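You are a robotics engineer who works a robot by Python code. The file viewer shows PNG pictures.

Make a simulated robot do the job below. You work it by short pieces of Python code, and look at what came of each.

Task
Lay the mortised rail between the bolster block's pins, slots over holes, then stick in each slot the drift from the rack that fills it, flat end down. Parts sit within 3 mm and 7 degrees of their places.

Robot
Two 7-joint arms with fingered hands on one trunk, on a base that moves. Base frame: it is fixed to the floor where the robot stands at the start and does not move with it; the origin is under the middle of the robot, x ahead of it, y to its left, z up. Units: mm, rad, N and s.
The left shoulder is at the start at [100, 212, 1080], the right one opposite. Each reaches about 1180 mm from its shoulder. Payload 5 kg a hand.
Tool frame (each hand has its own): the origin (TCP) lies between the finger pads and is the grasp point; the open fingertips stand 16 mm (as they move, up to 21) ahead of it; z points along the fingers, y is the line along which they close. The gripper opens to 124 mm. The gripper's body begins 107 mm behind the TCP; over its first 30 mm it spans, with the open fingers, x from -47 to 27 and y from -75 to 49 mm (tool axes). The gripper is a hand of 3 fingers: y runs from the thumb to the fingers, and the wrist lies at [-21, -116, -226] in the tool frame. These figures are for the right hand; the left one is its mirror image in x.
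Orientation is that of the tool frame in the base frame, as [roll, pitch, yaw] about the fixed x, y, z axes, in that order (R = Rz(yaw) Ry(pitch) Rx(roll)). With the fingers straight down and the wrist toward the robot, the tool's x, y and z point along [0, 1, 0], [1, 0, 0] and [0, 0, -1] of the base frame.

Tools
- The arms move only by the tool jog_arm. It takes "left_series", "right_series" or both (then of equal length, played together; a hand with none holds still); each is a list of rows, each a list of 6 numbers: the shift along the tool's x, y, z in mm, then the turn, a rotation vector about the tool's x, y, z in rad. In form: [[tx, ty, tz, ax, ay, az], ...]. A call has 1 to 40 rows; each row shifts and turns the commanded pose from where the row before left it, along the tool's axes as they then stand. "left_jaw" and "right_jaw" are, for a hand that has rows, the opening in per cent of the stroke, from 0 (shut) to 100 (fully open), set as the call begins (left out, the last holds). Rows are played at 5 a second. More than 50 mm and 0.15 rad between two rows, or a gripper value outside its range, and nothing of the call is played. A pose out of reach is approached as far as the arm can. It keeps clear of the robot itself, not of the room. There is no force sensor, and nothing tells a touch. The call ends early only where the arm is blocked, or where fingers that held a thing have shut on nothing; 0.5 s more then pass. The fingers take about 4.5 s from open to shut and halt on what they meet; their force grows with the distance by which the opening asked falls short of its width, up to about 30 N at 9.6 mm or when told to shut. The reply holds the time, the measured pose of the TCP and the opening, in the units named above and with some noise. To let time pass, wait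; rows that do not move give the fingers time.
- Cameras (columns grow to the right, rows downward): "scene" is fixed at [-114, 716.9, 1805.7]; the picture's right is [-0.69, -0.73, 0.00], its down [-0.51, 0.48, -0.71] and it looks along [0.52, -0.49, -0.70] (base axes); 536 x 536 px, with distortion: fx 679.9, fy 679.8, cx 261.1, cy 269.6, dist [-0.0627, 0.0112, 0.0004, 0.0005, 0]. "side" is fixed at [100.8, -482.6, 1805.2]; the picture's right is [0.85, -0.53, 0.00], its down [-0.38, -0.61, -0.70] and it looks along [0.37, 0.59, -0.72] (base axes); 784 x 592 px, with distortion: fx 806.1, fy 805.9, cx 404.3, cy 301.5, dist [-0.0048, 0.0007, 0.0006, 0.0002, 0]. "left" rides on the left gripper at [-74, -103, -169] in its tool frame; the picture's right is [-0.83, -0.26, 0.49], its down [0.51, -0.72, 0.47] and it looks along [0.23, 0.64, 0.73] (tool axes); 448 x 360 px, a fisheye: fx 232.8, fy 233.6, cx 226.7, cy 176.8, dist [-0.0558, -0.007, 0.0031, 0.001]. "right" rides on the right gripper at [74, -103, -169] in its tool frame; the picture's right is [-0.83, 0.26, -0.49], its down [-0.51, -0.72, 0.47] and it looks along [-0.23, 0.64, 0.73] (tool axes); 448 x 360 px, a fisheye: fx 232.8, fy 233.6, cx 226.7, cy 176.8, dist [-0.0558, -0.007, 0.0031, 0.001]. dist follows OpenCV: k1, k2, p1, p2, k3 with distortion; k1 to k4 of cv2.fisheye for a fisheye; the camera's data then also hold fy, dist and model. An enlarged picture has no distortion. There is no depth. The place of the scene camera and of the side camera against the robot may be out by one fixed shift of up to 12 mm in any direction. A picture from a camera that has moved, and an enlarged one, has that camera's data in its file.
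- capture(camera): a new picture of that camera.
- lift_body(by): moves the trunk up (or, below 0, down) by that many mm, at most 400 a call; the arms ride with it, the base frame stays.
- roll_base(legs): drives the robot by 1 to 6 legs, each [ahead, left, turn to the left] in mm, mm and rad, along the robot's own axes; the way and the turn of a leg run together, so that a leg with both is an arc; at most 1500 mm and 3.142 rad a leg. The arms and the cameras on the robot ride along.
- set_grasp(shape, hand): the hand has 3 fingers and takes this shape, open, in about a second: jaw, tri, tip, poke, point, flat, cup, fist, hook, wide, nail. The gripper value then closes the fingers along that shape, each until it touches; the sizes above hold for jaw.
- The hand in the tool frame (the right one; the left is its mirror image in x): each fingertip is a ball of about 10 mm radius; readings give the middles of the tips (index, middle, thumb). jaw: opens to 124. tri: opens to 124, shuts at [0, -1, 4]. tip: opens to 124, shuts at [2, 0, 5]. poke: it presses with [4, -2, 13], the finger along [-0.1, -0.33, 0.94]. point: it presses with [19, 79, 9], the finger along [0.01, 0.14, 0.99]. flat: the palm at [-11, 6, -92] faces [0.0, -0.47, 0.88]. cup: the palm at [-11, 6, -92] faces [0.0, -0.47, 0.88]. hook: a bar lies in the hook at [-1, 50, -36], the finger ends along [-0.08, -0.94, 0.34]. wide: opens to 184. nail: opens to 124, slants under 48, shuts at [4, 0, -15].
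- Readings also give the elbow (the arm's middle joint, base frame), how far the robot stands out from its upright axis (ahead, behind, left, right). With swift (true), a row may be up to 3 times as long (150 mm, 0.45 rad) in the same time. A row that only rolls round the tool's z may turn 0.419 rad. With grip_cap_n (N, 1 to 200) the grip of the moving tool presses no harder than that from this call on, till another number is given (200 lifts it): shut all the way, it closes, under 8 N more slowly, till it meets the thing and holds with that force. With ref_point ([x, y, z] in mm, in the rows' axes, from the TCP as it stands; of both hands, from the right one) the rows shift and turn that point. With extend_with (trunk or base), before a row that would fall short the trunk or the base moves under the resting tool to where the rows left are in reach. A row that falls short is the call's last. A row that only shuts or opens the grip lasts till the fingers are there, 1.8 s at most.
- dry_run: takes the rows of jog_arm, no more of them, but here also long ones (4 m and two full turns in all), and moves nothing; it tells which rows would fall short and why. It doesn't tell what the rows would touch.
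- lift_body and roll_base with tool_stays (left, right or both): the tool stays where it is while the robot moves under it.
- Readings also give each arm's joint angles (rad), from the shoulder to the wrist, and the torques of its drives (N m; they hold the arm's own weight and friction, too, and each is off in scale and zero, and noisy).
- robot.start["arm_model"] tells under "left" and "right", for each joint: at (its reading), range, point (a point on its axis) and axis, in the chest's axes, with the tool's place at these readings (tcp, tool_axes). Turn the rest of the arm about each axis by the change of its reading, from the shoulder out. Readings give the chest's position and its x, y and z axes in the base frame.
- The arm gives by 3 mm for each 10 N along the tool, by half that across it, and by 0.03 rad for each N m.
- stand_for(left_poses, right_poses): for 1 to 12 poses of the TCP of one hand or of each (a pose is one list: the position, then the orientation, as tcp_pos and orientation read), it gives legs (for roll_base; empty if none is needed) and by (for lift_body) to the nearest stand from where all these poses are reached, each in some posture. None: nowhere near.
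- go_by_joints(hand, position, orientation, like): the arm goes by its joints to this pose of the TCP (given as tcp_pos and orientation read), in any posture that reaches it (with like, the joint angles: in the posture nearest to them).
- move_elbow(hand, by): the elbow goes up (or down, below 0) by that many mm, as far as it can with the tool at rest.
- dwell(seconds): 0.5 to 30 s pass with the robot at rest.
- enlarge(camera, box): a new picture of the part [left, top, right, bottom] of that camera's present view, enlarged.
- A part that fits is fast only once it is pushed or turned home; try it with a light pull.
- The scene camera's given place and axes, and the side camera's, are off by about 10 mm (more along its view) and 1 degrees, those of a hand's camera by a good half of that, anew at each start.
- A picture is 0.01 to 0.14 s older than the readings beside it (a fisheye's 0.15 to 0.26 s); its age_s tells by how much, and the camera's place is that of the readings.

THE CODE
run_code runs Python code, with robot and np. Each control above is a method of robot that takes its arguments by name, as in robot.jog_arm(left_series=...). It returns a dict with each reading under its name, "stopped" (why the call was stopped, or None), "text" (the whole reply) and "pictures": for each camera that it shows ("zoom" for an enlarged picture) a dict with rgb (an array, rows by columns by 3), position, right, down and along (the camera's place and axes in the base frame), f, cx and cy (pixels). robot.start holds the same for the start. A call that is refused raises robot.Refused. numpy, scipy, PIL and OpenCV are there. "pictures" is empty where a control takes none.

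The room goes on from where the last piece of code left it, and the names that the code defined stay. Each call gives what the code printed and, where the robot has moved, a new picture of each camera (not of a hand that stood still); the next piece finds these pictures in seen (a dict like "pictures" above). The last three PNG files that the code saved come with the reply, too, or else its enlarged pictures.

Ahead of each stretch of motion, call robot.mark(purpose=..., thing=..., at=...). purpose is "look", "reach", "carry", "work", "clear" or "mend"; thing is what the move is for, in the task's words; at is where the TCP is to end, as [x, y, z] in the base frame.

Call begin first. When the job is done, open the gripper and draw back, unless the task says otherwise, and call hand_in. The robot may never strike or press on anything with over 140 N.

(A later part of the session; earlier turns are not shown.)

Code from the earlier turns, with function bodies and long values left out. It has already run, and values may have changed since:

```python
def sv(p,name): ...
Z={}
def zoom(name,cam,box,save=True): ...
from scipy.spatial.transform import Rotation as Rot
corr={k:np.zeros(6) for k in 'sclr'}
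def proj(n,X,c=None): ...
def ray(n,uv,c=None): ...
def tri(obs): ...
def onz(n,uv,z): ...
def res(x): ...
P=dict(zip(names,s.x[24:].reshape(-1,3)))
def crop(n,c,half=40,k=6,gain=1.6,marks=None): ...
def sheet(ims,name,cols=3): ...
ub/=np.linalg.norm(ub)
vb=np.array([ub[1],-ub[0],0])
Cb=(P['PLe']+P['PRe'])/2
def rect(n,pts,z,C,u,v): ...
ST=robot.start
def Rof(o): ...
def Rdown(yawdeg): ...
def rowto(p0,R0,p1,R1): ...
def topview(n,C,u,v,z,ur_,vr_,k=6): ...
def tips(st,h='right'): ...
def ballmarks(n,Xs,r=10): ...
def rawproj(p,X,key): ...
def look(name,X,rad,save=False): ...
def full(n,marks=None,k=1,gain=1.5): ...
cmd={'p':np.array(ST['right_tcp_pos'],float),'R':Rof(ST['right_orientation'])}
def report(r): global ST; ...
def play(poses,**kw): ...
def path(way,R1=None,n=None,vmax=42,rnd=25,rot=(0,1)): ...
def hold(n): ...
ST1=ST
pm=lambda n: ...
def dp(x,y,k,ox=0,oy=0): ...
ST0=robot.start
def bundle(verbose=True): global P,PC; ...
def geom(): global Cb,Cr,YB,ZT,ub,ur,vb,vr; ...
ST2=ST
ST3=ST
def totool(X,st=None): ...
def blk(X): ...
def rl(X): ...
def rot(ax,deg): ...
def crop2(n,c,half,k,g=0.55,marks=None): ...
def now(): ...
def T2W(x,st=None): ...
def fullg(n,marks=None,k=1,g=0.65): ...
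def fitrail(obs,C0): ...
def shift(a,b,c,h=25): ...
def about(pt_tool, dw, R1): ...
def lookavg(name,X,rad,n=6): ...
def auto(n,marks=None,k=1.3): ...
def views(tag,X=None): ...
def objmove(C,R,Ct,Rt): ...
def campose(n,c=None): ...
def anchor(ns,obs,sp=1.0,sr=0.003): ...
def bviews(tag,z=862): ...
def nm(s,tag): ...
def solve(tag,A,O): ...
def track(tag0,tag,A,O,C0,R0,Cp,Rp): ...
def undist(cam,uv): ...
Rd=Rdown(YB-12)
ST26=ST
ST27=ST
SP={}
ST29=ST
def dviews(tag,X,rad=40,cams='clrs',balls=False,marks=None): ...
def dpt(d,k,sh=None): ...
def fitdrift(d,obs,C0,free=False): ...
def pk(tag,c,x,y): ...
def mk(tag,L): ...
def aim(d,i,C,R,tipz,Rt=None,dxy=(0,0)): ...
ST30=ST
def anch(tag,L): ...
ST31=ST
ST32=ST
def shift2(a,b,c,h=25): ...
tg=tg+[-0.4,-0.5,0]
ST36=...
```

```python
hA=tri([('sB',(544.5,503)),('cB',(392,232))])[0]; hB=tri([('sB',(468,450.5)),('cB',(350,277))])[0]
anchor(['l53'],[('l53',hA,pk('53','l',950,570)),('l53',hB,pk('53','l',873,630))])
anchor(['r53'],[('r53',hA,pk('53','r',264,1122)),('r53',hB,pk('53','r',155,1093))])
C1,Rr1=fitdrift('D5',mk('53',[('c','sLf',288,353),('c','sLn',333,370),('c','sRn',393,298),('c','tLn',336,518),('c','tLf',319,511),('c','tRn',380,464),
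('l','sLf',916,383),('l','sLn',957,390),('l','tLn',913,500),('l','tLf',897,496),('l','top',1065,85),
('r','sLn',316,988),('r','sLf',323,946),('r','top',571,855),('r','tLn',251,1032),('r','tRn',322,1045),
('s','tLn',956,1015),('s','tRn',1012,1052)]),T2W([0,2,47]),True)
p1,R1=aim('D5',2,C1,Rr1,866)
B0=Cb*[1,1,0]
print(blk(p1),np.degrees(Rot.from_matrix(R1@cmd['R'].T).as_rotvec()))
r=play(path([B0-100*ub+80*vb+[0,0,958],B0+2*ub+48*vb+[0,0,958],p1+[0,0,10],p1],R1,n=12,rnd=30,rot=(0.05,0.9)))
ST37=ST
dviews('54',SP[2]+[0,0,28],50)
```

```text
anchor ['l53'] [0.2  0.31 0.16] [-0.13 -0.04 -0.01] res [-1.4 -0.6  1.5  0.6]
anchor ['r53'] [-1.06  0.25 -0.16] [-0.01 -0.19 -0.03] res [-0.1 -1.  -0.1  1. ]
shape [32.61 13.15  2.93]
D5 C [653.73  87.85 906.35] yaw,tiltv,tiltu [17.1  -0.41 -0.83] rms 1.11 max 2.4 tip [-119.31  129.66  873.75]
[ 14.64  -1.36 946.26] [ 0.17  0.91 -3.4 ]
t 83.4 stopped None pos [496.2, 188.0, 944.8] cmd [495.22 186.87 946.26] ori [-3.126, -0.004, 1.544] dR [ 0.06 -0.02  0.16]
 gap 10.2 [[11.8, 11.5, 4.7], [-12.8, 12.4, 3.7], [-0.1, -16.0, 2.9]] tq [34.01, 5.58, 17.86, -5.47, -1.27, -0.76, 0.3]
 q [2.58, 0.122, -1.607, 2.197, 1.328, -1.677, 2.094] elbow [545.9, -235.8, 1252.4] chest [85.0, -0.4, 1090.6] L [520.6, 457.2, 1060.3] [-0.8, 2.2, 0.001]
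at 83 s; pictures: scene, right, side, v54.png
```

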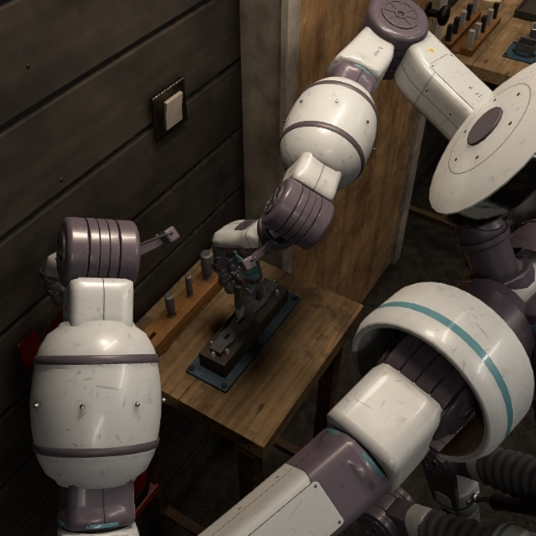

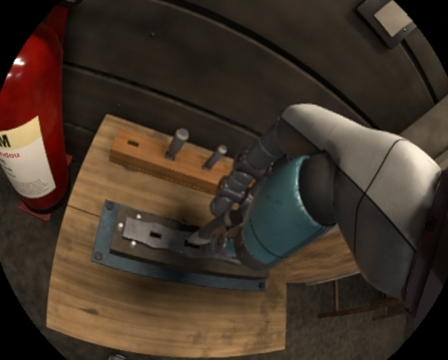

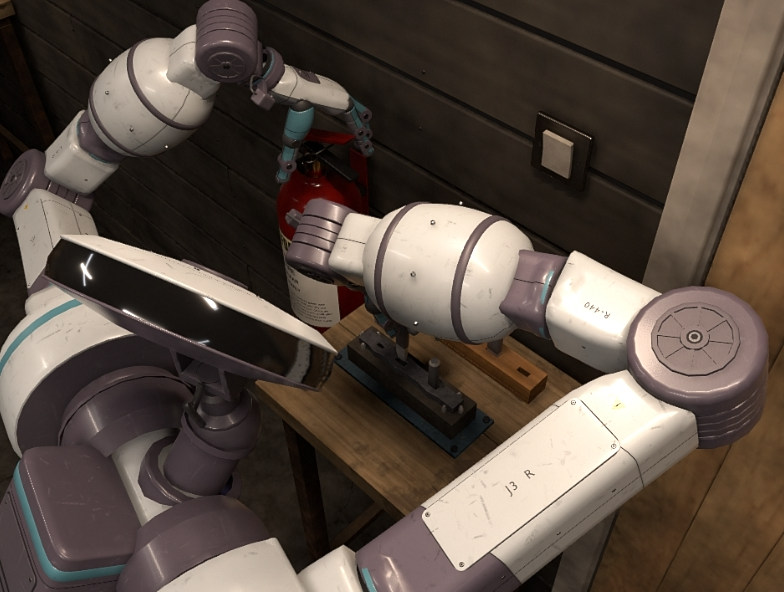

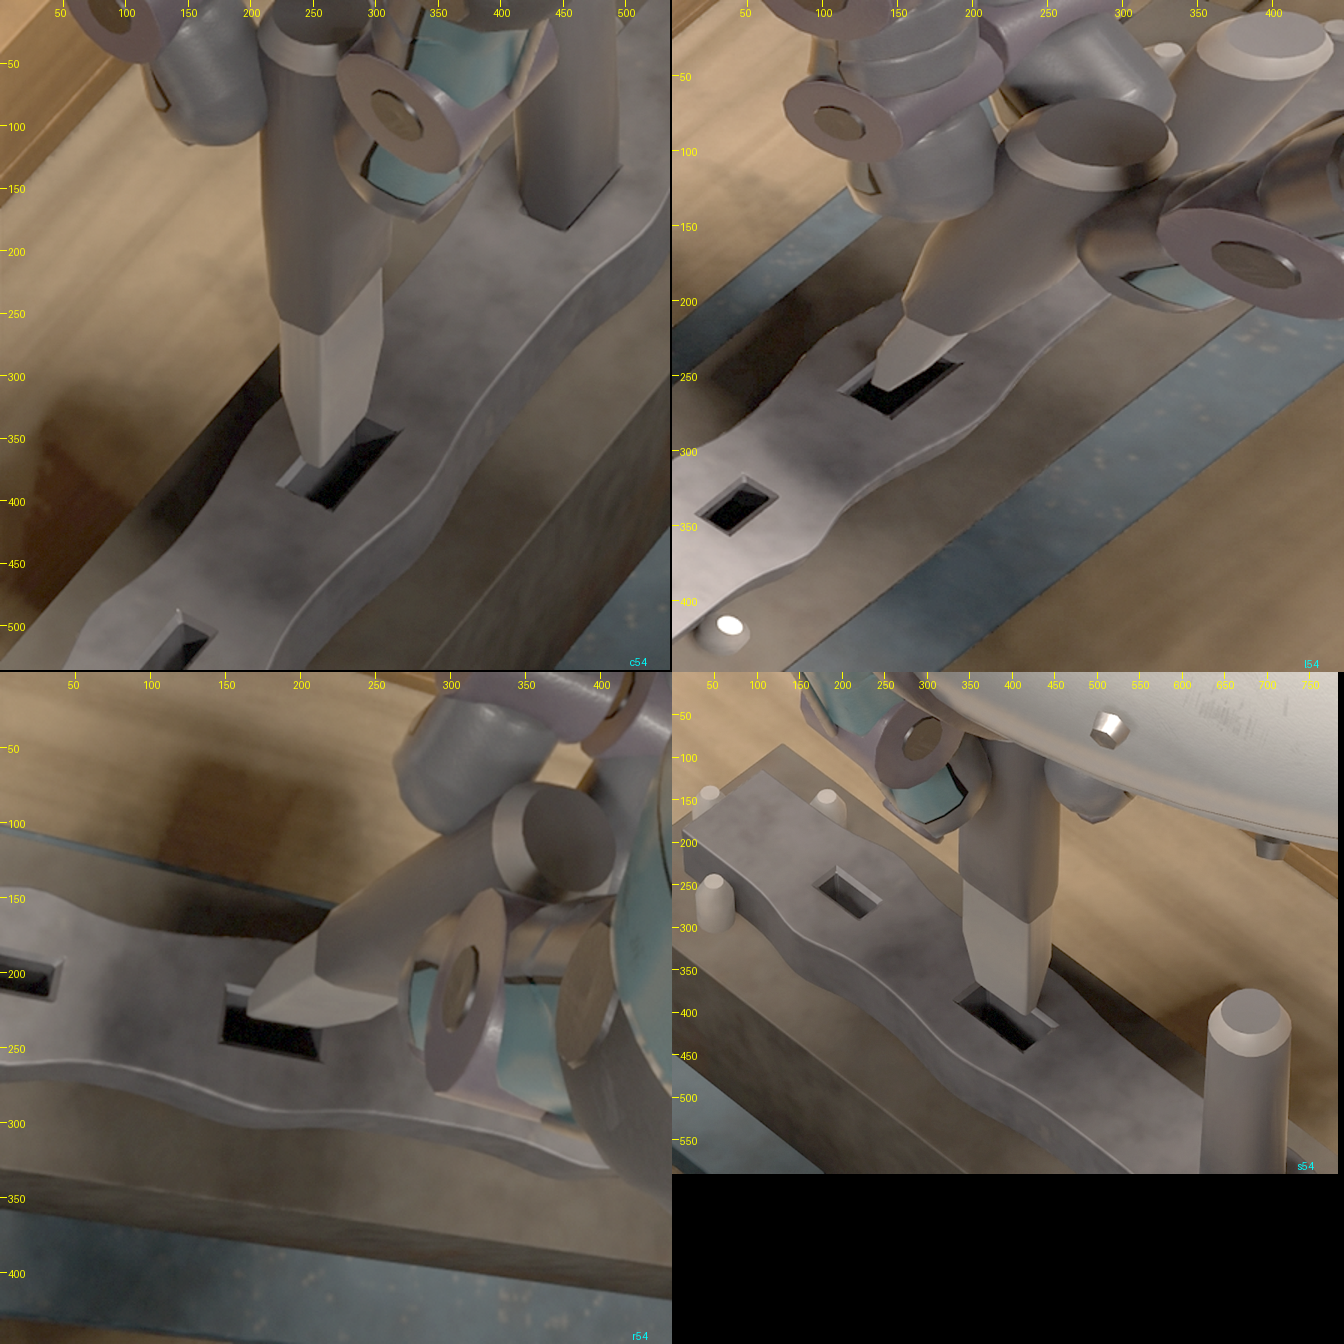

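```python
anch('54',[('l','S2Lf',835,391),('l','S2Ln',891,419),('l','S2Rn',965,362),('l','PLn',730,625),('l','S1Lf',694,515),('l','S1Rn',780,497),('r','S2Lf',225,982),('r','S2Ln',218,1044),('r','S2Rn',323,1063),('r','S1Rn',57,1001),('r','S1Rf',65,957)])
C1,Rr1=fitdrift('D5',mk('54',[('c','sLf',279,319),('c','sLn',319,336),('c','sRn',381,266),('c','tLn',320,468),('c','tLf',303,461),('c','tRn',367,414),
('l','sLf',906,316),('l','sLn',953,338),('l','tLn',888,392),('l','tLf',871,384),('l','top',1102,132),
('r','sLn',315,975),('r','sLf',317,935),('r','top',568,838),('r','tLn',247,1018),('r','tRn',317,1028),
('s','sLn',963,879),('s','sRn',1029,925),('s','sRf',1053,905),('s','tLn',976,982),('s','tRn',1025,1016)]),SP[2]+[0,0,37],True)
print(blk(SP[2]))
e=blk(C1+Rr1@dpt('D5','tip'))-blk(SP[2])
if np.hypot(*e[:2])<2.5:
    p1,R1=aim('D5',2,C1,Rr1,840); z0=cmd['p'][2]
    r=play(path([p1*[1,1,0]+[0,0,z0-3],p1],R1,n=7,rnd=2,rot=(0,0.2)))
    ST38=ST
    dviews('55',SP[2]+[0,0,22],44,'cr')
```

```text
anchor ['l54'] [0.41 0.54 0.13] [-0.03  0.02  0.1 ] res [ 0.5 -0.1 -0.6  1.1 -0.1 -0.3 -0.1  0.2  0.3 -0.6  0.  -0.3]
anchor ['r54'] [ 1.46 -0.87 -0.39] [ 0.11  0.16 -0.11] res [ 0.3  0.3 -1.3 -1.1  1.3 -0.1 -1.   0.6  0.9  0.1]
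shape [32.59 13.26  3.13]
D5 C [496.42 188.55 898.45] yaw,tiltv,tiltu [15.89  1.49  0.42] rms 0.95 max 3.2 tip [ 16.83  -0.06 865.87]
[ 16.22  -0.55 861.25]
t 85.0 stopped None pos [494.7, 188.9, 919.6] cmd [493.8  188.02 920.4 ] ori [3.14, 0.022, 1.502] dR [-0.15 -0.14 -0.05]
 gap 9.7 [[11.8, 11.5, 4.7], [-12.8, 12.4, 3.7], [-0.1, -16.0, 2.9]] tq [34.34, 6.36, 18.03, -4.6, -1.24, -0.98, 0.31]
 q [2.56, 0.082, -1.651, 2.196, 1.306, -1.707, 2.157] elbow [551.6, -212.8, 1242.8] chest [85.0, -0.3, 1090.6] L [520.7, 457.2, 1060.1] [-0.8, 2.2, 0.001]
at 86 s; pictures: scene, right, side, v55.png
```

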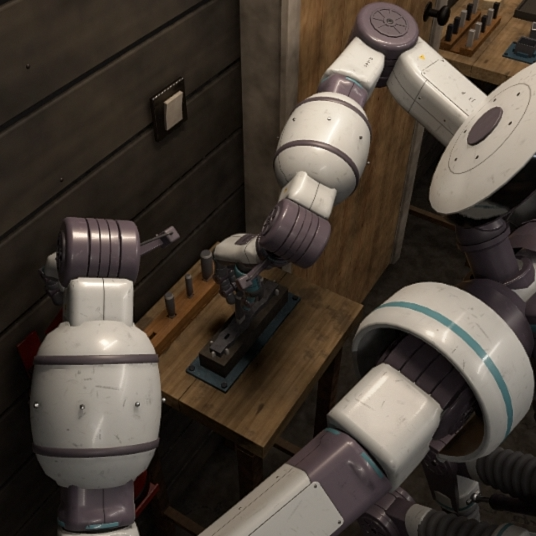

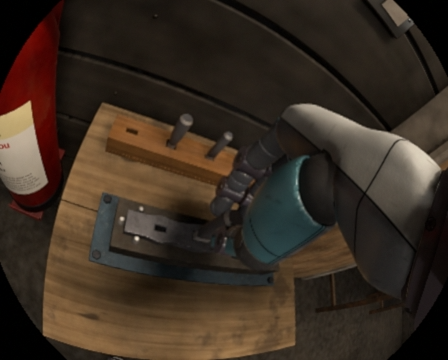

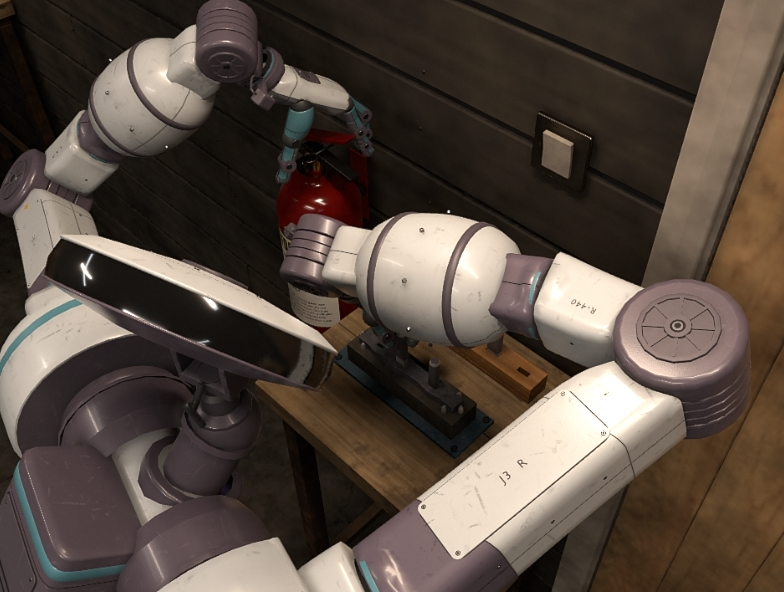

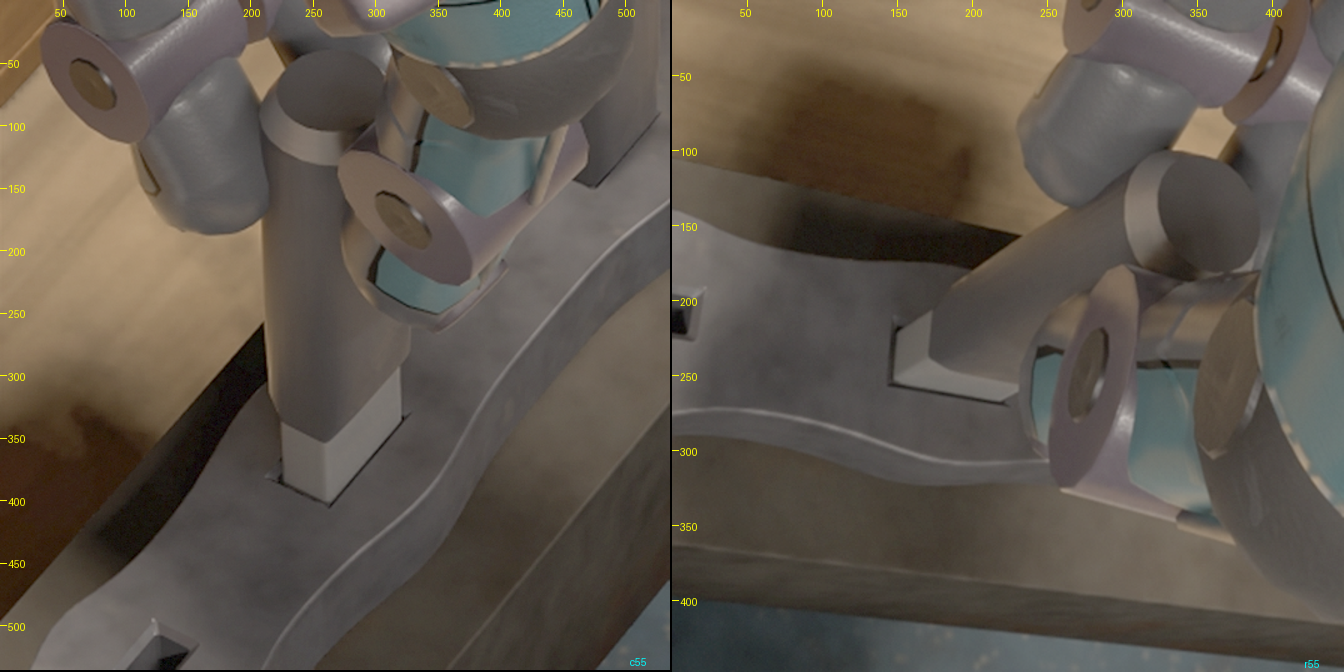

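```python
tg=cmd['p']+[0.3,0,-16.5]
robot.mark(purpose='work',thing='drift for the middle slot',at=[float(a) for a in tg])
r=play(path([tg],n=6))
ST39=ST
dviews('56',SP[2]+[0,0,22],44,'cr')
```

```text
t 87.5 stopped None pos [494.0, 189.5, 906.2] cmd [494.1  188.02 903.9 ] ori [3.14, 0.021, 1.503] dR [-0.09 -0.15  0.01]
 gap 9.3 [[11.8, 11.5, 4.7], [-11.5, 11.9, 4.3], [-0.1, -16.0, 2.9]] tq [31.66, 4.59, 14.72, -3.59, -0.35, -0.48, 0.2]
 q [2.541, 0.075, -1.67, 2.197, 1.278, -1.703, 2.168] elbow [554.4, -210.6, 1232.6] chest [84.5, -0.6, 1091.5] L [520.1, 456.9, 1060.5] [-0.8, 2.2, 0.001]
at 88 s; pictures: scene, right, side, v56.png
```

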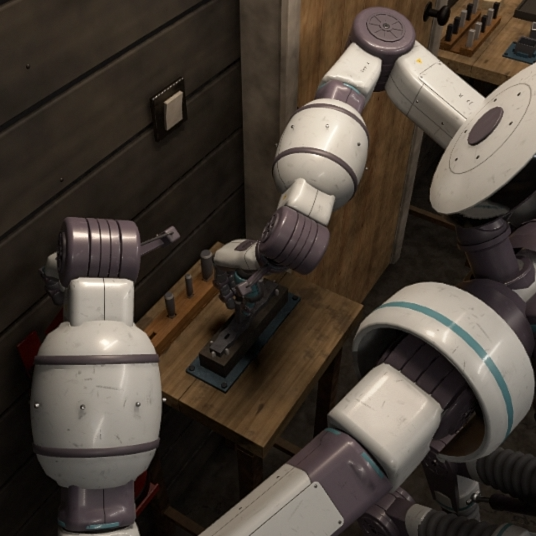

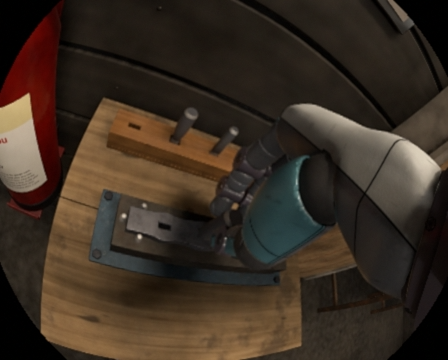

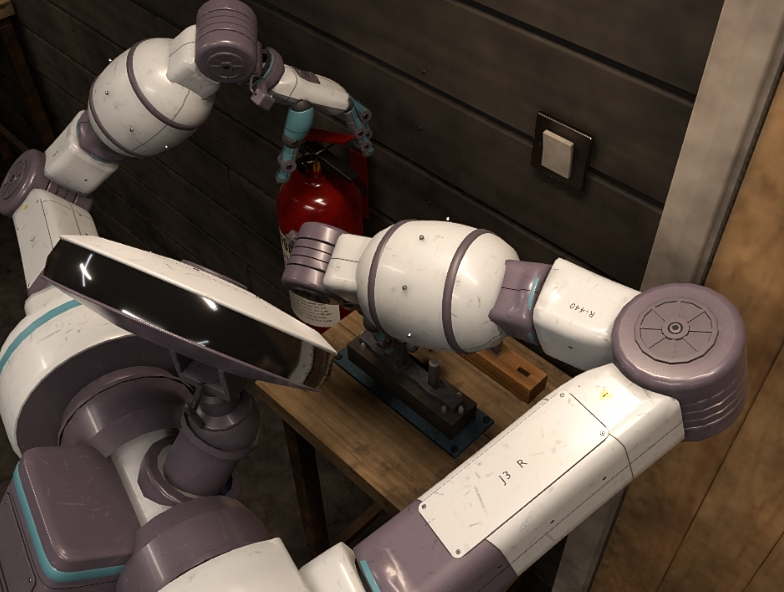

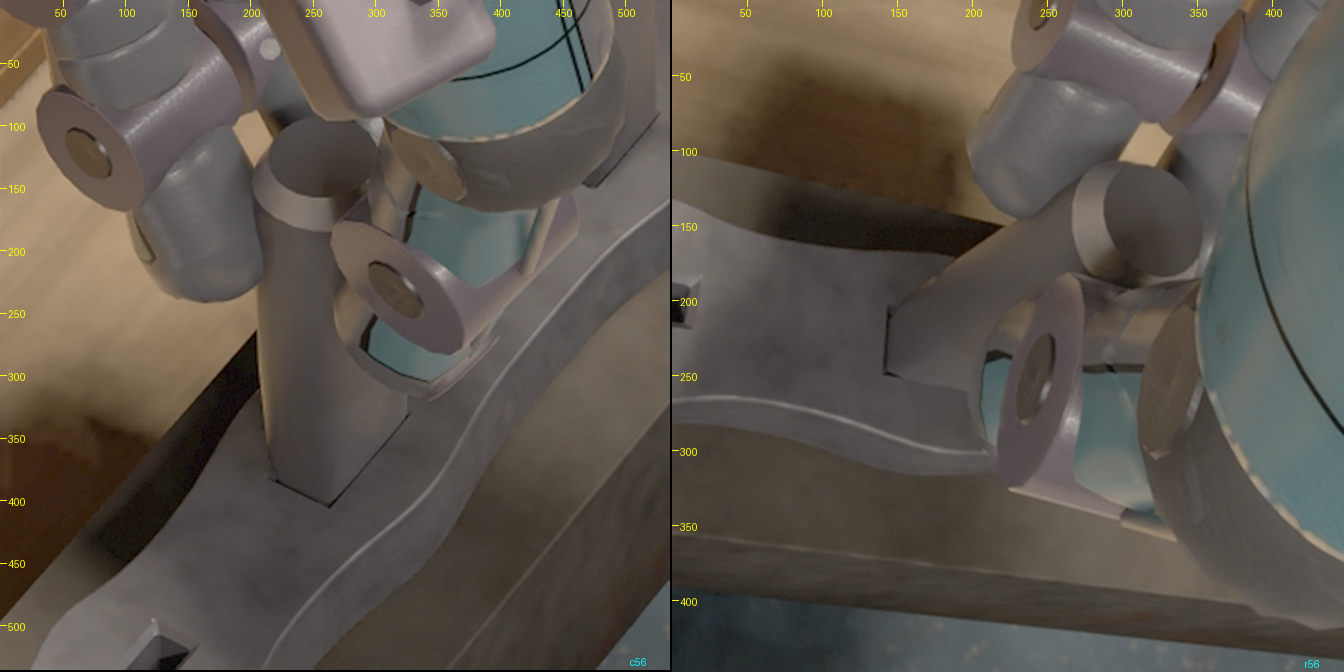

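```python
robot.mark(purpose='clear',thing='drift for the middle slot',at=[494.,188.,950.])
r=play([(cmd['p']+[0,0,2],cmd['R'])]*3,right_jaw=27)
tg=P['D3']*[1,1,0]+[0,0,884]-Rd@[2,0,0]+[0,-1.0,0]
robot.mark(purpose='reach',thing='drift for the left slot',at=[float(a) for a in tg])
r=play(path([cmd['p']+[0,0,46],B0+8*ub+60*vb+[0,0,950]],Rd,n=6,rnd=14,rot=(0.3,1)))
r=robot.set_grasp(shape='tip',hand='right'); report(r)
r=play(path([tg*[1,1,0]+[0,0,945]-22*vb],n=6),right_jaw=22)
```

```text
t 89.3 stopped None pos [494.3, 189.4, 905.3] cmd [494.1  188.02 905.9 ] ori [3.141, 0.023, 1.501] dR [-0.2  -0.08 -0.1 ]
 gap 19.5 [[12.5, 18.7, 5.0], [-11.8, 19.4, 4.3], [0.0, -22.8, 3.7]] tq [33.83, 5.18, 17.38, -4.45, -1.08, -0.82, 0.23]
 q [2.541, 0.075, -1.672, 2.197, 1.278, -1.703, 2.169] elbow [556.0, -211.7, 1230.3] chest [85.0, -0.4, 1091.3] L [520.5, 457.2, 1060.3] [-0.8, 2.2, 0.001]
t 91.1 stopped None pos [554.9, 195.5, 950.3] cmd [556.41 194.95 950.  ] ori [-3.137, -0.001, 1.596] dR [ 0.05  0.26 -0.26]
 gap 33.3 [[12.1, 25.9, 5.0], [-12.3, 27.2, 5.0], [-0.2, -28.0, 4.6]] tq [35.13, 5.22, 17.78, -4.71, -1.22, -0.5, 0.28]
 q [2.562, 0.162, -1.635, 2.1, 1.262, -1.604, 1.918] elbow [551.5, -253.8, 1241.0] chest [84.9, -0.2, 1091.3] L [520.5, 457.3, 1060.2] [-0.8, 2.2, 0.001]
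t 92.0 stopped None pos [554.8, 195.6, 950.3] cmd [556.41 194.95 950.  ] ori [-3.139, -0.002, 1.596] dR [ 0.11  0.15 -0.26]
 gap 110.8 [[0.7, 70.5, 2.9], [-12.3, -4.3, -53.5], [-0.5, -71.5, 2.8]] tq [35.86, 4.61, 18.1, -5.21, -1.2, -0.56, 0.18]
 q [2.562, 0.162, -1.635, 2.1, 1.262, -1.604, 1.92] elbow [551.5, -253.8, 1241.0] chest [85.0, -0.4, 1091.3] L [520.6, 457.1, 1060.2] [-0.8, 2.2, 0.001]
t 93.8 stopped None pos [605.3, 195.6, 944.7] cmd [604.75 195.52 945.  ] ori [-3.139, -0.002, 1.596] dR [ 0.11  0.15 -0.26]
 gap 33.9 [[1.5, 22.6, 5.0], [-12.1, -5.2, -57.2], [-0.6, -26.7, 3.1]] tq [37.9, 4.72, 18.7, -4.9, -1.25, -0.5, 0.26]
 q [2.539, 0.183, -1.663, 2.011, 1.225, -1.553, 1.824] elbow [550.8, -262.8, 1232.7] chest [84.8, -0.4, 1091.7] L [520.5, 457.1, 1060.2] [-0.8, 2.2, 0.001]
at 94 s; pictures: scene, right, side
```

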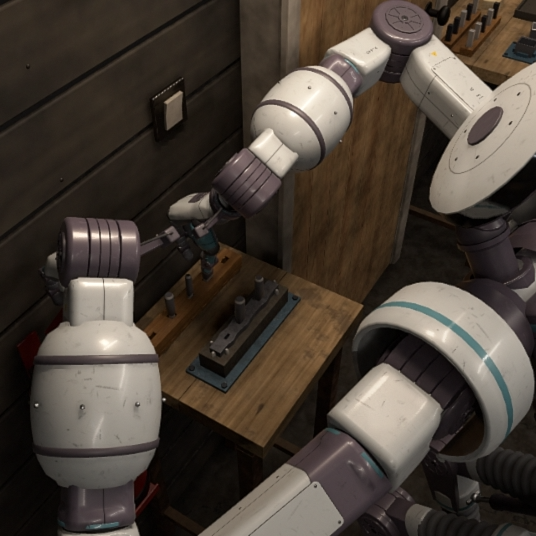

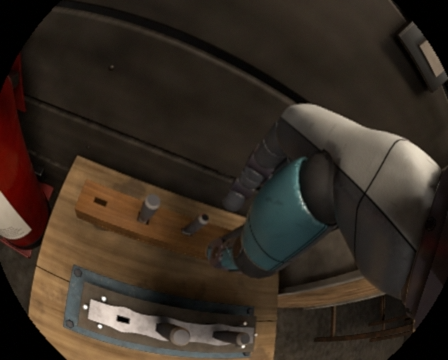

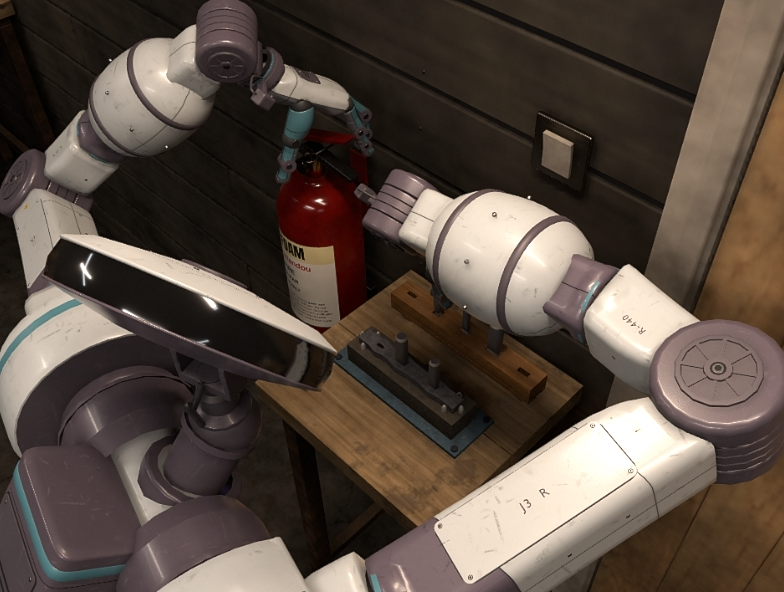

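```python
tg=P['D3']*[1,1,0]+[0,0,884.5]-Rd@[1,0,0]+[0,-0.3,0]
r=play(path([tg*[1,1,0]+[0,0,925],tg],n=6,rnd=12),right_jaw=17)
print(totool(P['D3']))
ST40=ST
dviews('57',P['D3']+[0,0,-14],36,'clr',True)
```

```text
t 95.7 stopped None pos [624.9, 204.2, 886.4] cmd [626.1  202.44 884.5 ] ori [-3.139, -0.002, 1.596] dR [ 0.11  0.15 -0.26]
 gap 21.1 [[2.6, 20.2, 4.6], [-12.1, -3.7, -57.2], [0.4, -21.1, 3.6]] tq [38.66, 3.73, 19.26, -4.15, -1.24, -0.53, 0.19]
 q [2.47, 0.161, -1.738, 1.977, 1.129, -1.503, 1.841] elbow [564.2, -253.5, 1198.6] chest [84.4, 0.4, 1090.3] L [520.4, 457.1, 1060.4] [-0.8, 2.2, 0.001]
[-0.48  1.13 -8.38]
at 96 s; pictures: scene, right, side, v57.png
```

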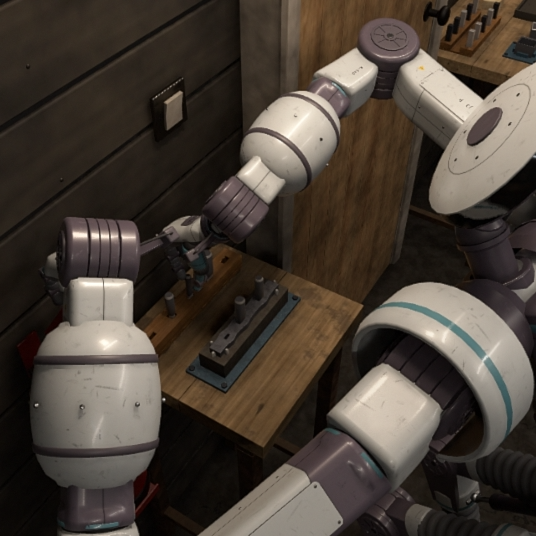

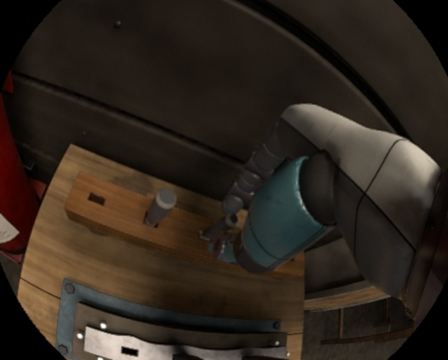

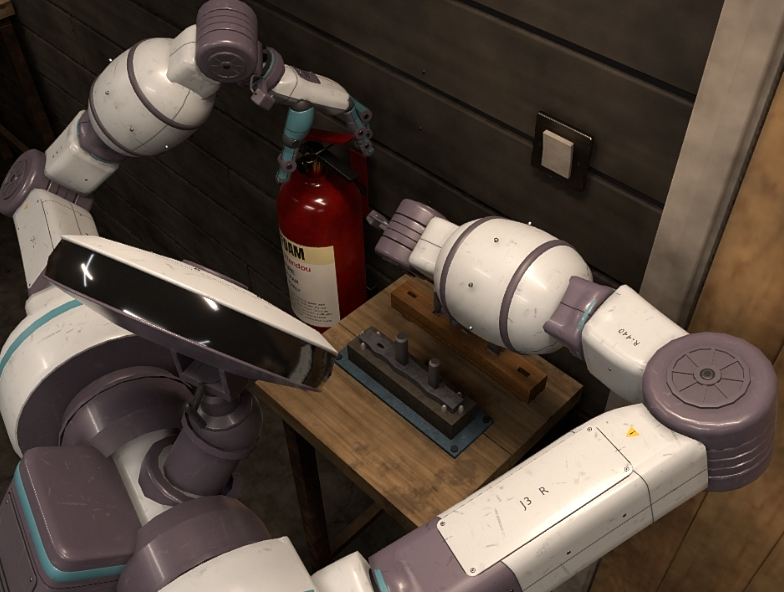

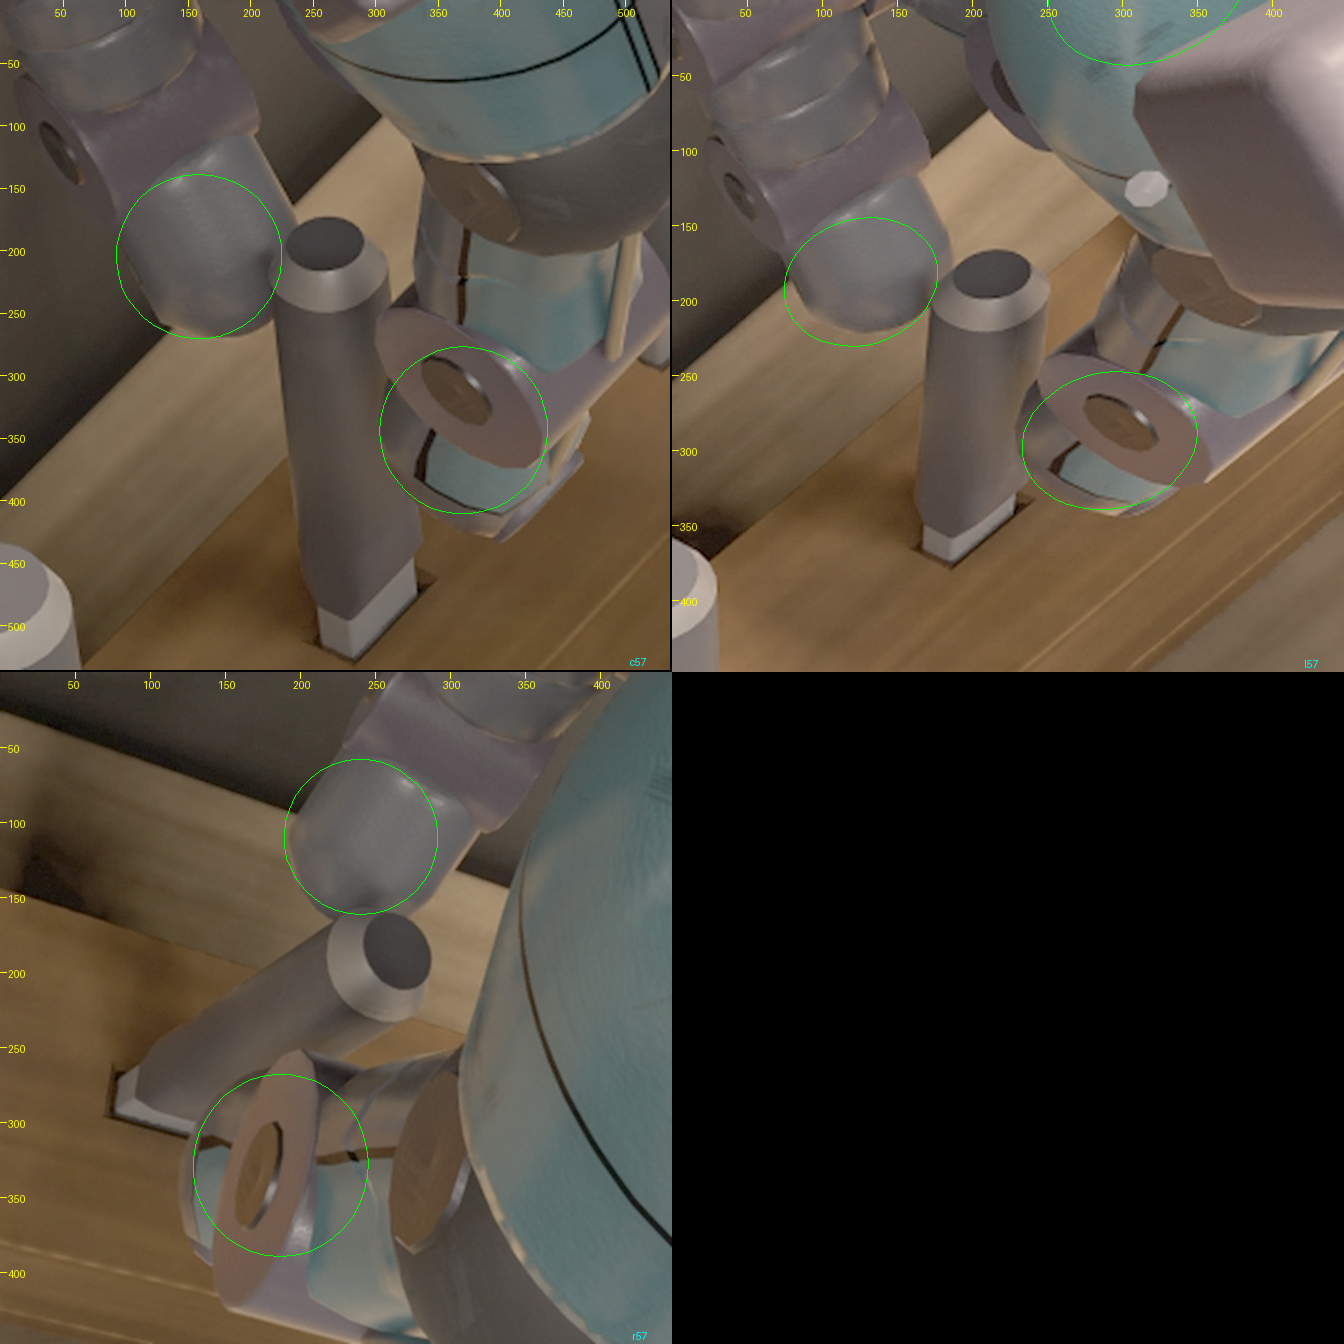

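```python
def cam2tool(n,X,st):
    o,R=campose(n); o0,R0=campose(n,corr['r']); return totool(o0+R0@(R.T@(X-o)),st)
def raytool(n,uv,st,z):
    o,d=ray(n,uv,corr['r']); a=totool(o,st); b=totool(o+d,st)-a; return a+b*(z-a[2])/b[2]
print('D1',raytool('r45',pk('45','r',574,843),ST29,-10.5),raytool('r46',pk('46','r',576,824),ST30,-10.8),ST29['right_fingertips'])
print('D5',raytool('r53',pk('53','r',571,855),ST36,-11.5),raytool('r54',pk('54','r',568,838),ST37,-12),ST36['right_fingertips'])
hA=tri([('sA',(558.5,569)),('cB',(138,492.5))])[0]; hB=tri([('sA',(503.5,531)),('cB',(104,527.5))])[0]
look('r57b',P['D2']-[0,0,25],40); look('r57c',P['PLf'],35)
sheet([fullg('r57b',pm('r57b'),1.5),fullg('r57c',pm('r57c'),1.5)],'w57.png',2)
for z in (-8,-9): print('D3',raytool('r57',pk('57','r',397,951),ST40,z))
```

```text
D1 [ -0.97   1.33 -10.5 ] [ -0.1    2.74 -10.8 ] [[12.9, 11.5, 5.0], [-12.5, 8.2, 4.8], [0.2, -13.5, 2.7]]
D5 [ -2.35   1.05 -11.5 ] [  0.75  -0.7  -12.  ] [[12.0, 13.3, 5.1], [-12.8, 12.4, 3.7], [-0.1, -16.0, 2.9]]
D3 [-0.33  0.82 -8.  ]
D3 [ 0.12  0.18 -9.  ]
at 96 s; pictures: w57.png
```

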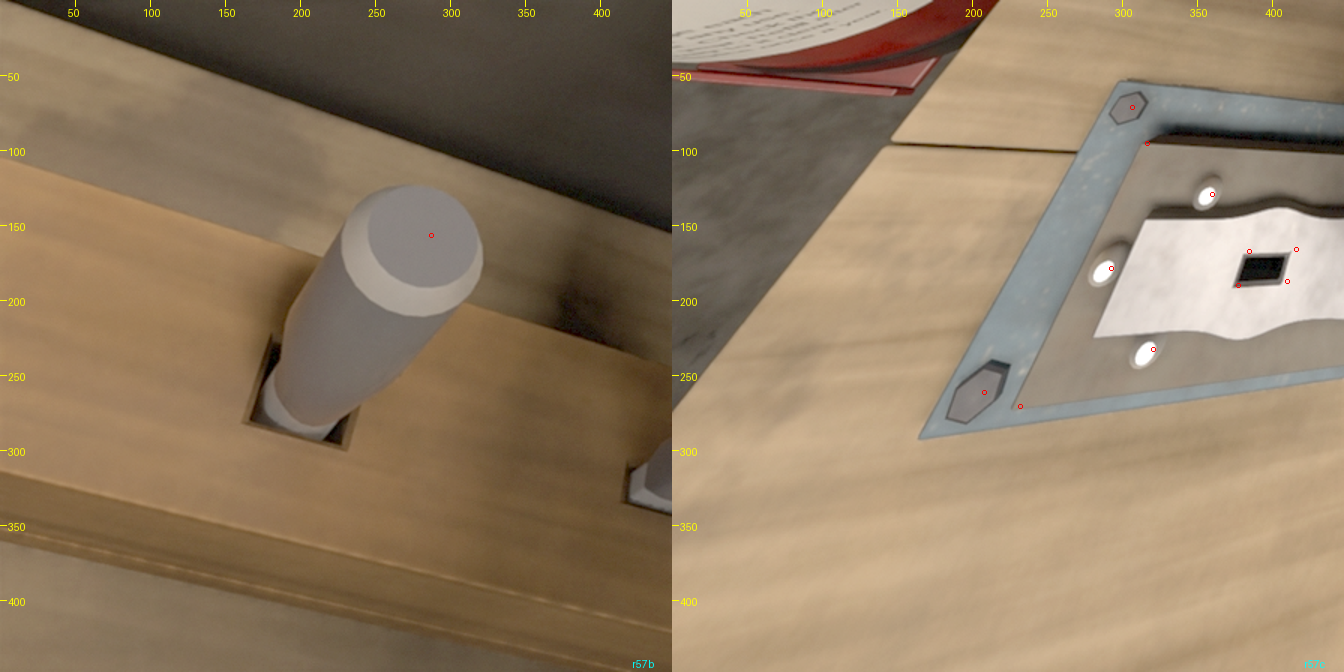

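```python
Ms=[];Os=[]
for n,st in [('rA',ST0),('r1',ST1),('r5',ST2),('r7',ST3),('r45',ST29),('r46',ST30),('r53',ST36),('r54',ST37),('r57',ST40),('r47',ST31),('r48',ST32),('r55',ST38),('r42',ST26),('r43',ST27)]:
    o,R=campose(n,corr['r']); Ms.append(Rof(st['right_orientation']).T@R); Os.append(totool(o,st))
Mc=Rot.from_matrix(Ms).mean().as_matrix(); Oc=np.mean(Os,0); print(Oc,np.std(Os,0))
def rt(n,uv,z):
    p=Z[n]; b=Mc@[(uv[0]-p['cx'])/p['f'],(uv[1]-p['cy'])/p['f'],1]; return Oc+b*(z-Oc[2])/b[2]
print('D1',rt('r45',pk('45','r',574,843),-10.5),rt('r46',pk('46','r',576,824),-10.5))
print('D5',rt('r53',pk('53','r',571,855),-11.3),rt('r54',pk('54','r',568,838),-11.3))
for z in (-8.4,-9.4): print('D3',rt('r57',pk('57','r',397,951),z))
print('index ball',rt('r57',pk('57','r',365,848),4.6),'tri index',rt('r43',pk('43','r',297,818),5),'tri mid',rt('r43',pk('43','r',455,908),4.6))
```

```text
[  69.66 -102.58 -167.59] [0.82 1.07 0.71]
D1 [  0.23   1.4  -10.5 ] [  0.13   2.12 -10.5 ]
D5 [ -0.64  -0.33 -11.3 ] [ -0.7    0.27 -11.3 ]
D3 [-0.66  0.13 -8.4 ]
D3 [-0.21 -0.52 -9.4 ]
index ball [ 1.21 18.75  4.6 ] tri index [11.08 22.62  5.  ] tri mid [-13.89  22.68   4.6 ]
at 96 s; pictures: none, as the robot has not moved
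```

```python
r=play(path([cmd['p']+Rd@[-1.9,0.3,1.5]],n=2))
lookavg('r58',P['D3']+[0,0,-14],36,2); print(totool(P['D3']))
r=play(hold(3),right_jaw=0,grip_cap_n=9)
ST41=ST
dviews('59',P['D3']+[0,0,-14],36,'clr')
```

```text
t 96.4 stopped None pos [626.5, 201.0, 883.0] cmd [626.45 200.55 883.  ] ori [-3.139, -0.002, 1.596] dR [ 0.11  0.15 -0.26]
 gap 21.1 [[2.6, 20.2, 4.6], [-12.1, -3.7, -57.2], [0.4, -21.1, 3.6]] tq [38.78, 4.32, 18.98, -3.69, -1.18, -0.4, 0.22]
 q [2.468, 0.162, -1.74, 1.977, 1.126, -1.501, 1.841] elbow [562.4, -258.1, 1195.8] chest [84.5, 0.3, 1090.3] L [520.6, 457.0, 1060.2] [-0.8, 2.2, 0.001]
[  2.77  -0.39 -11.77]
t 98.2 stopped None pos [626.6, 201.1, 882.8] cmd [626.45 200.55 883.  ] ori [-3.139, -0.002, 1.596] dR [ 0.11  0.15 -0.26]
 gap 9.7 [[3.5, 14.5, 5.0], [-13.2, -3.6, -67.7], [-0.4, -13.8, 2.6]] tq [39.48, 3.79, 19.43, -3.5, -1.19, -0.52, 0.21]
 q [2.468, 0.162, -1.74, 1.977, 1.126, -1.501, 1.841] elbow [562.4, -258.1, 1195.8] chest [84.6, 0.4, 1090.3] L [520.6, 457.1, 1060.2] [-0.8, 2.2, 0.001]
at 98 s; pictures: scene, right, side, v59.png
```

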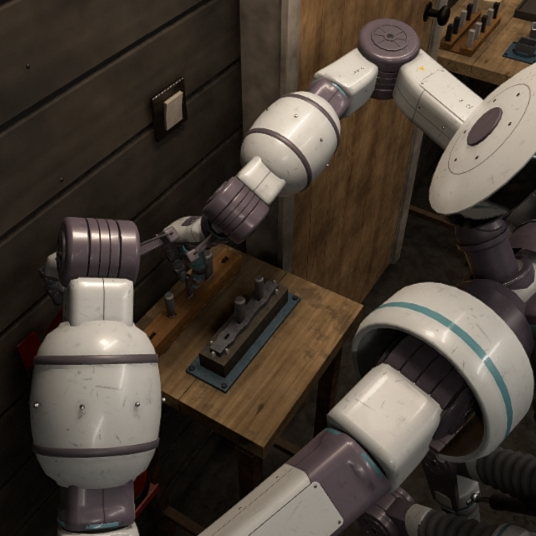

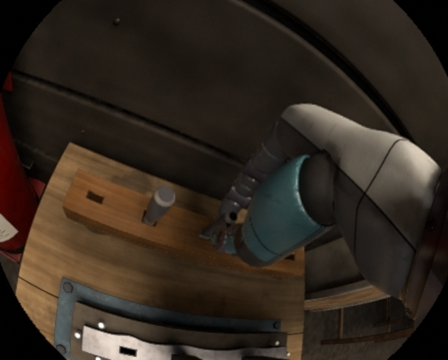

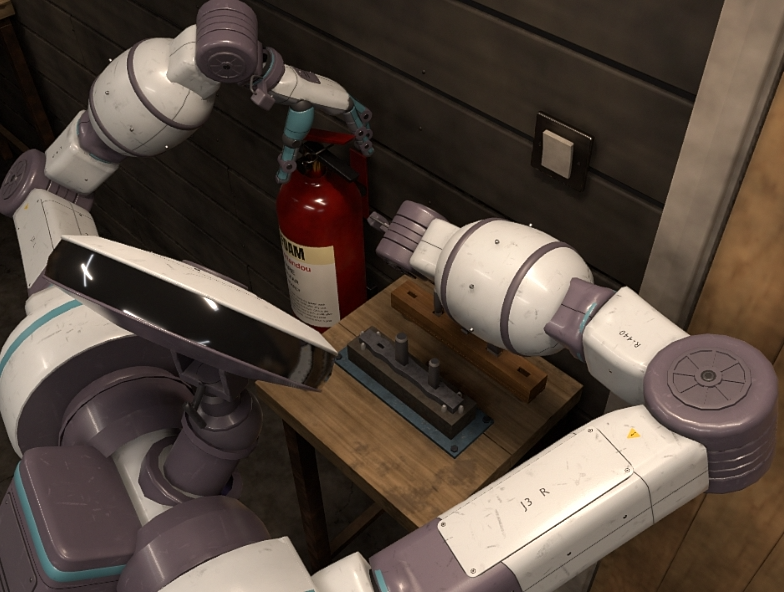

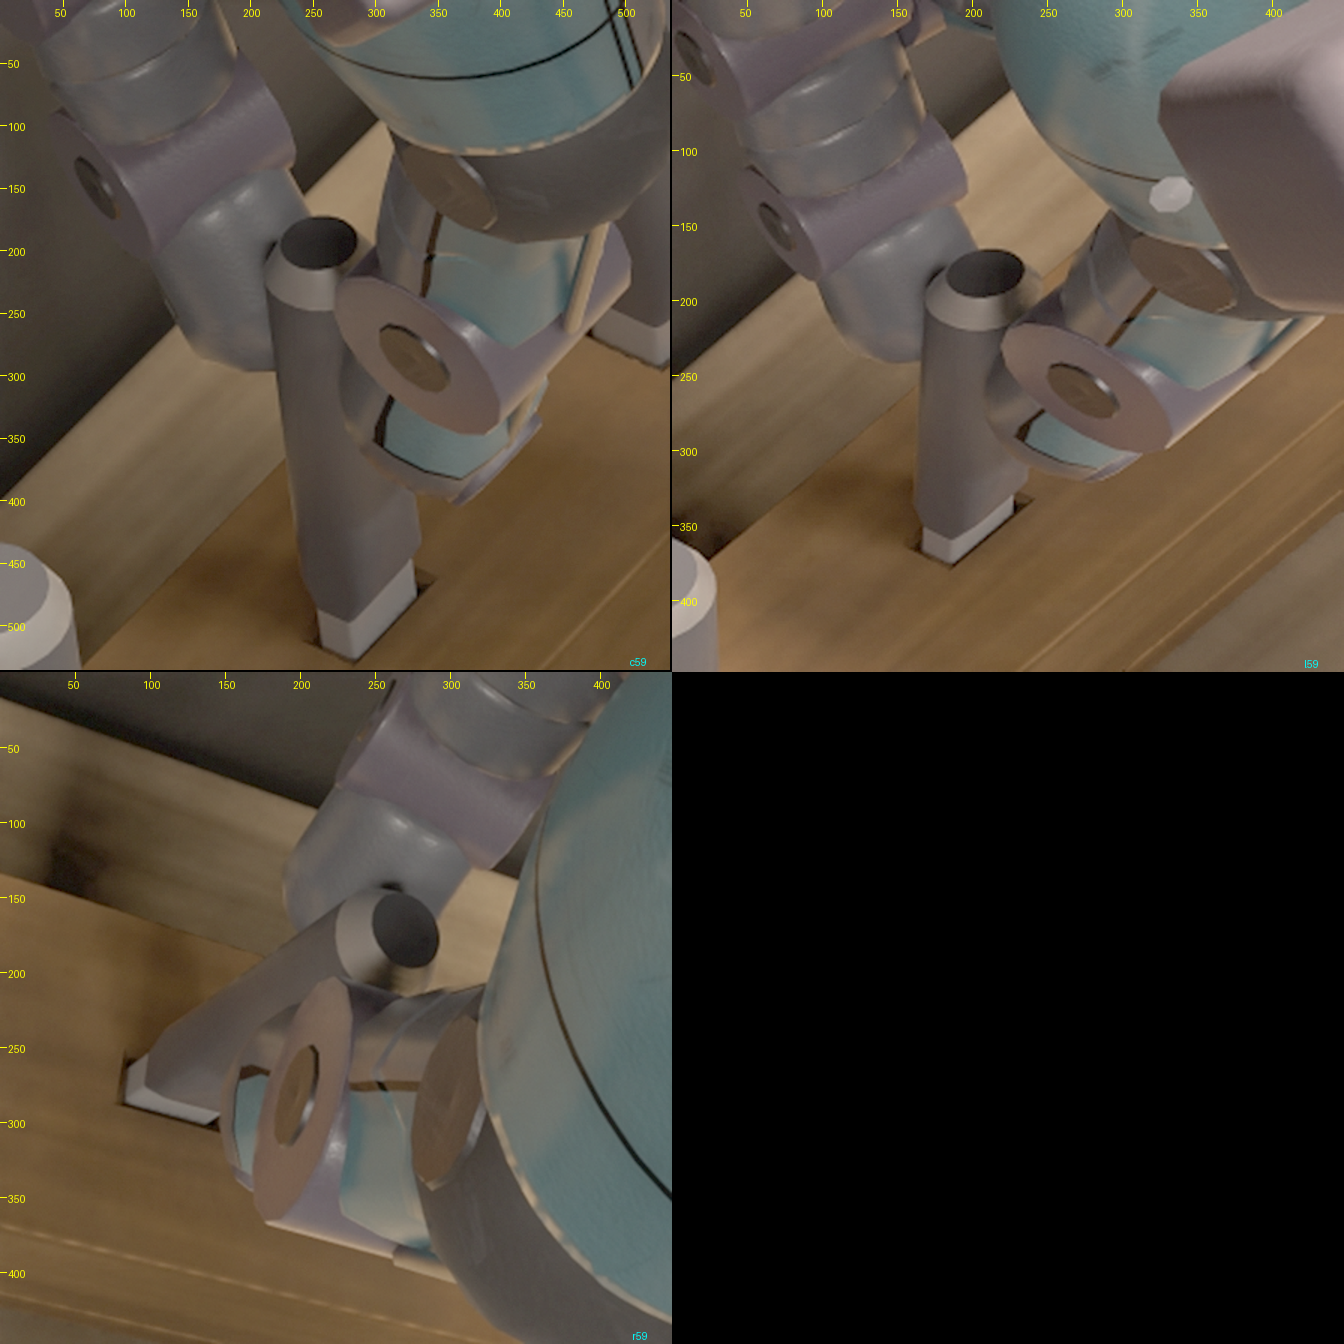

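```python
robot.mark(purpose='carry',thing='drift for the left slot',at=[float(SP[1][0]),float(SP[1][1]-2),902.])
zoom('r60z','right',[185,190,255,260],False)
r=play(path([cmd['p']+[0,0,24]],n=5))
zoom('r61z','right',[185,190,255,260],False)
dviews('61',T2W([0,0,35]),42,'cl')
sheet([fullg('r60z',None,1.5),fullg('r61z',None,1.5)],'w61.png',2)
```

```text
t 99.6 stopped None pos [627.5, 201.5, 907.3] cmd [626.45 200.55 907.  ] ori [-3.139, -0.001, 1.596] dR [ 0.05  0.15 -0.26]
 gap 9.6 [[3.5, 14.5, 5.0], [-13.4, -3.8, -71.2], [-0.4, -13.8, 2.6]] tq [38.94, 4.6, 19.73, -4.49, -1.05, -0.39, 0.2]
 q [2.494, 0.169, -1.716, 1.972, 1.162, -1.51, 1.82] elbow [559.6, -257.3, 1208.8] chest [84.4, -0.7, 1091.5] L [520.4, 457.3, 1060.2] [-0.8, 2.2, 0.001]
at 100 s; pictures: scene, right, side, v61.png, w61.png
```

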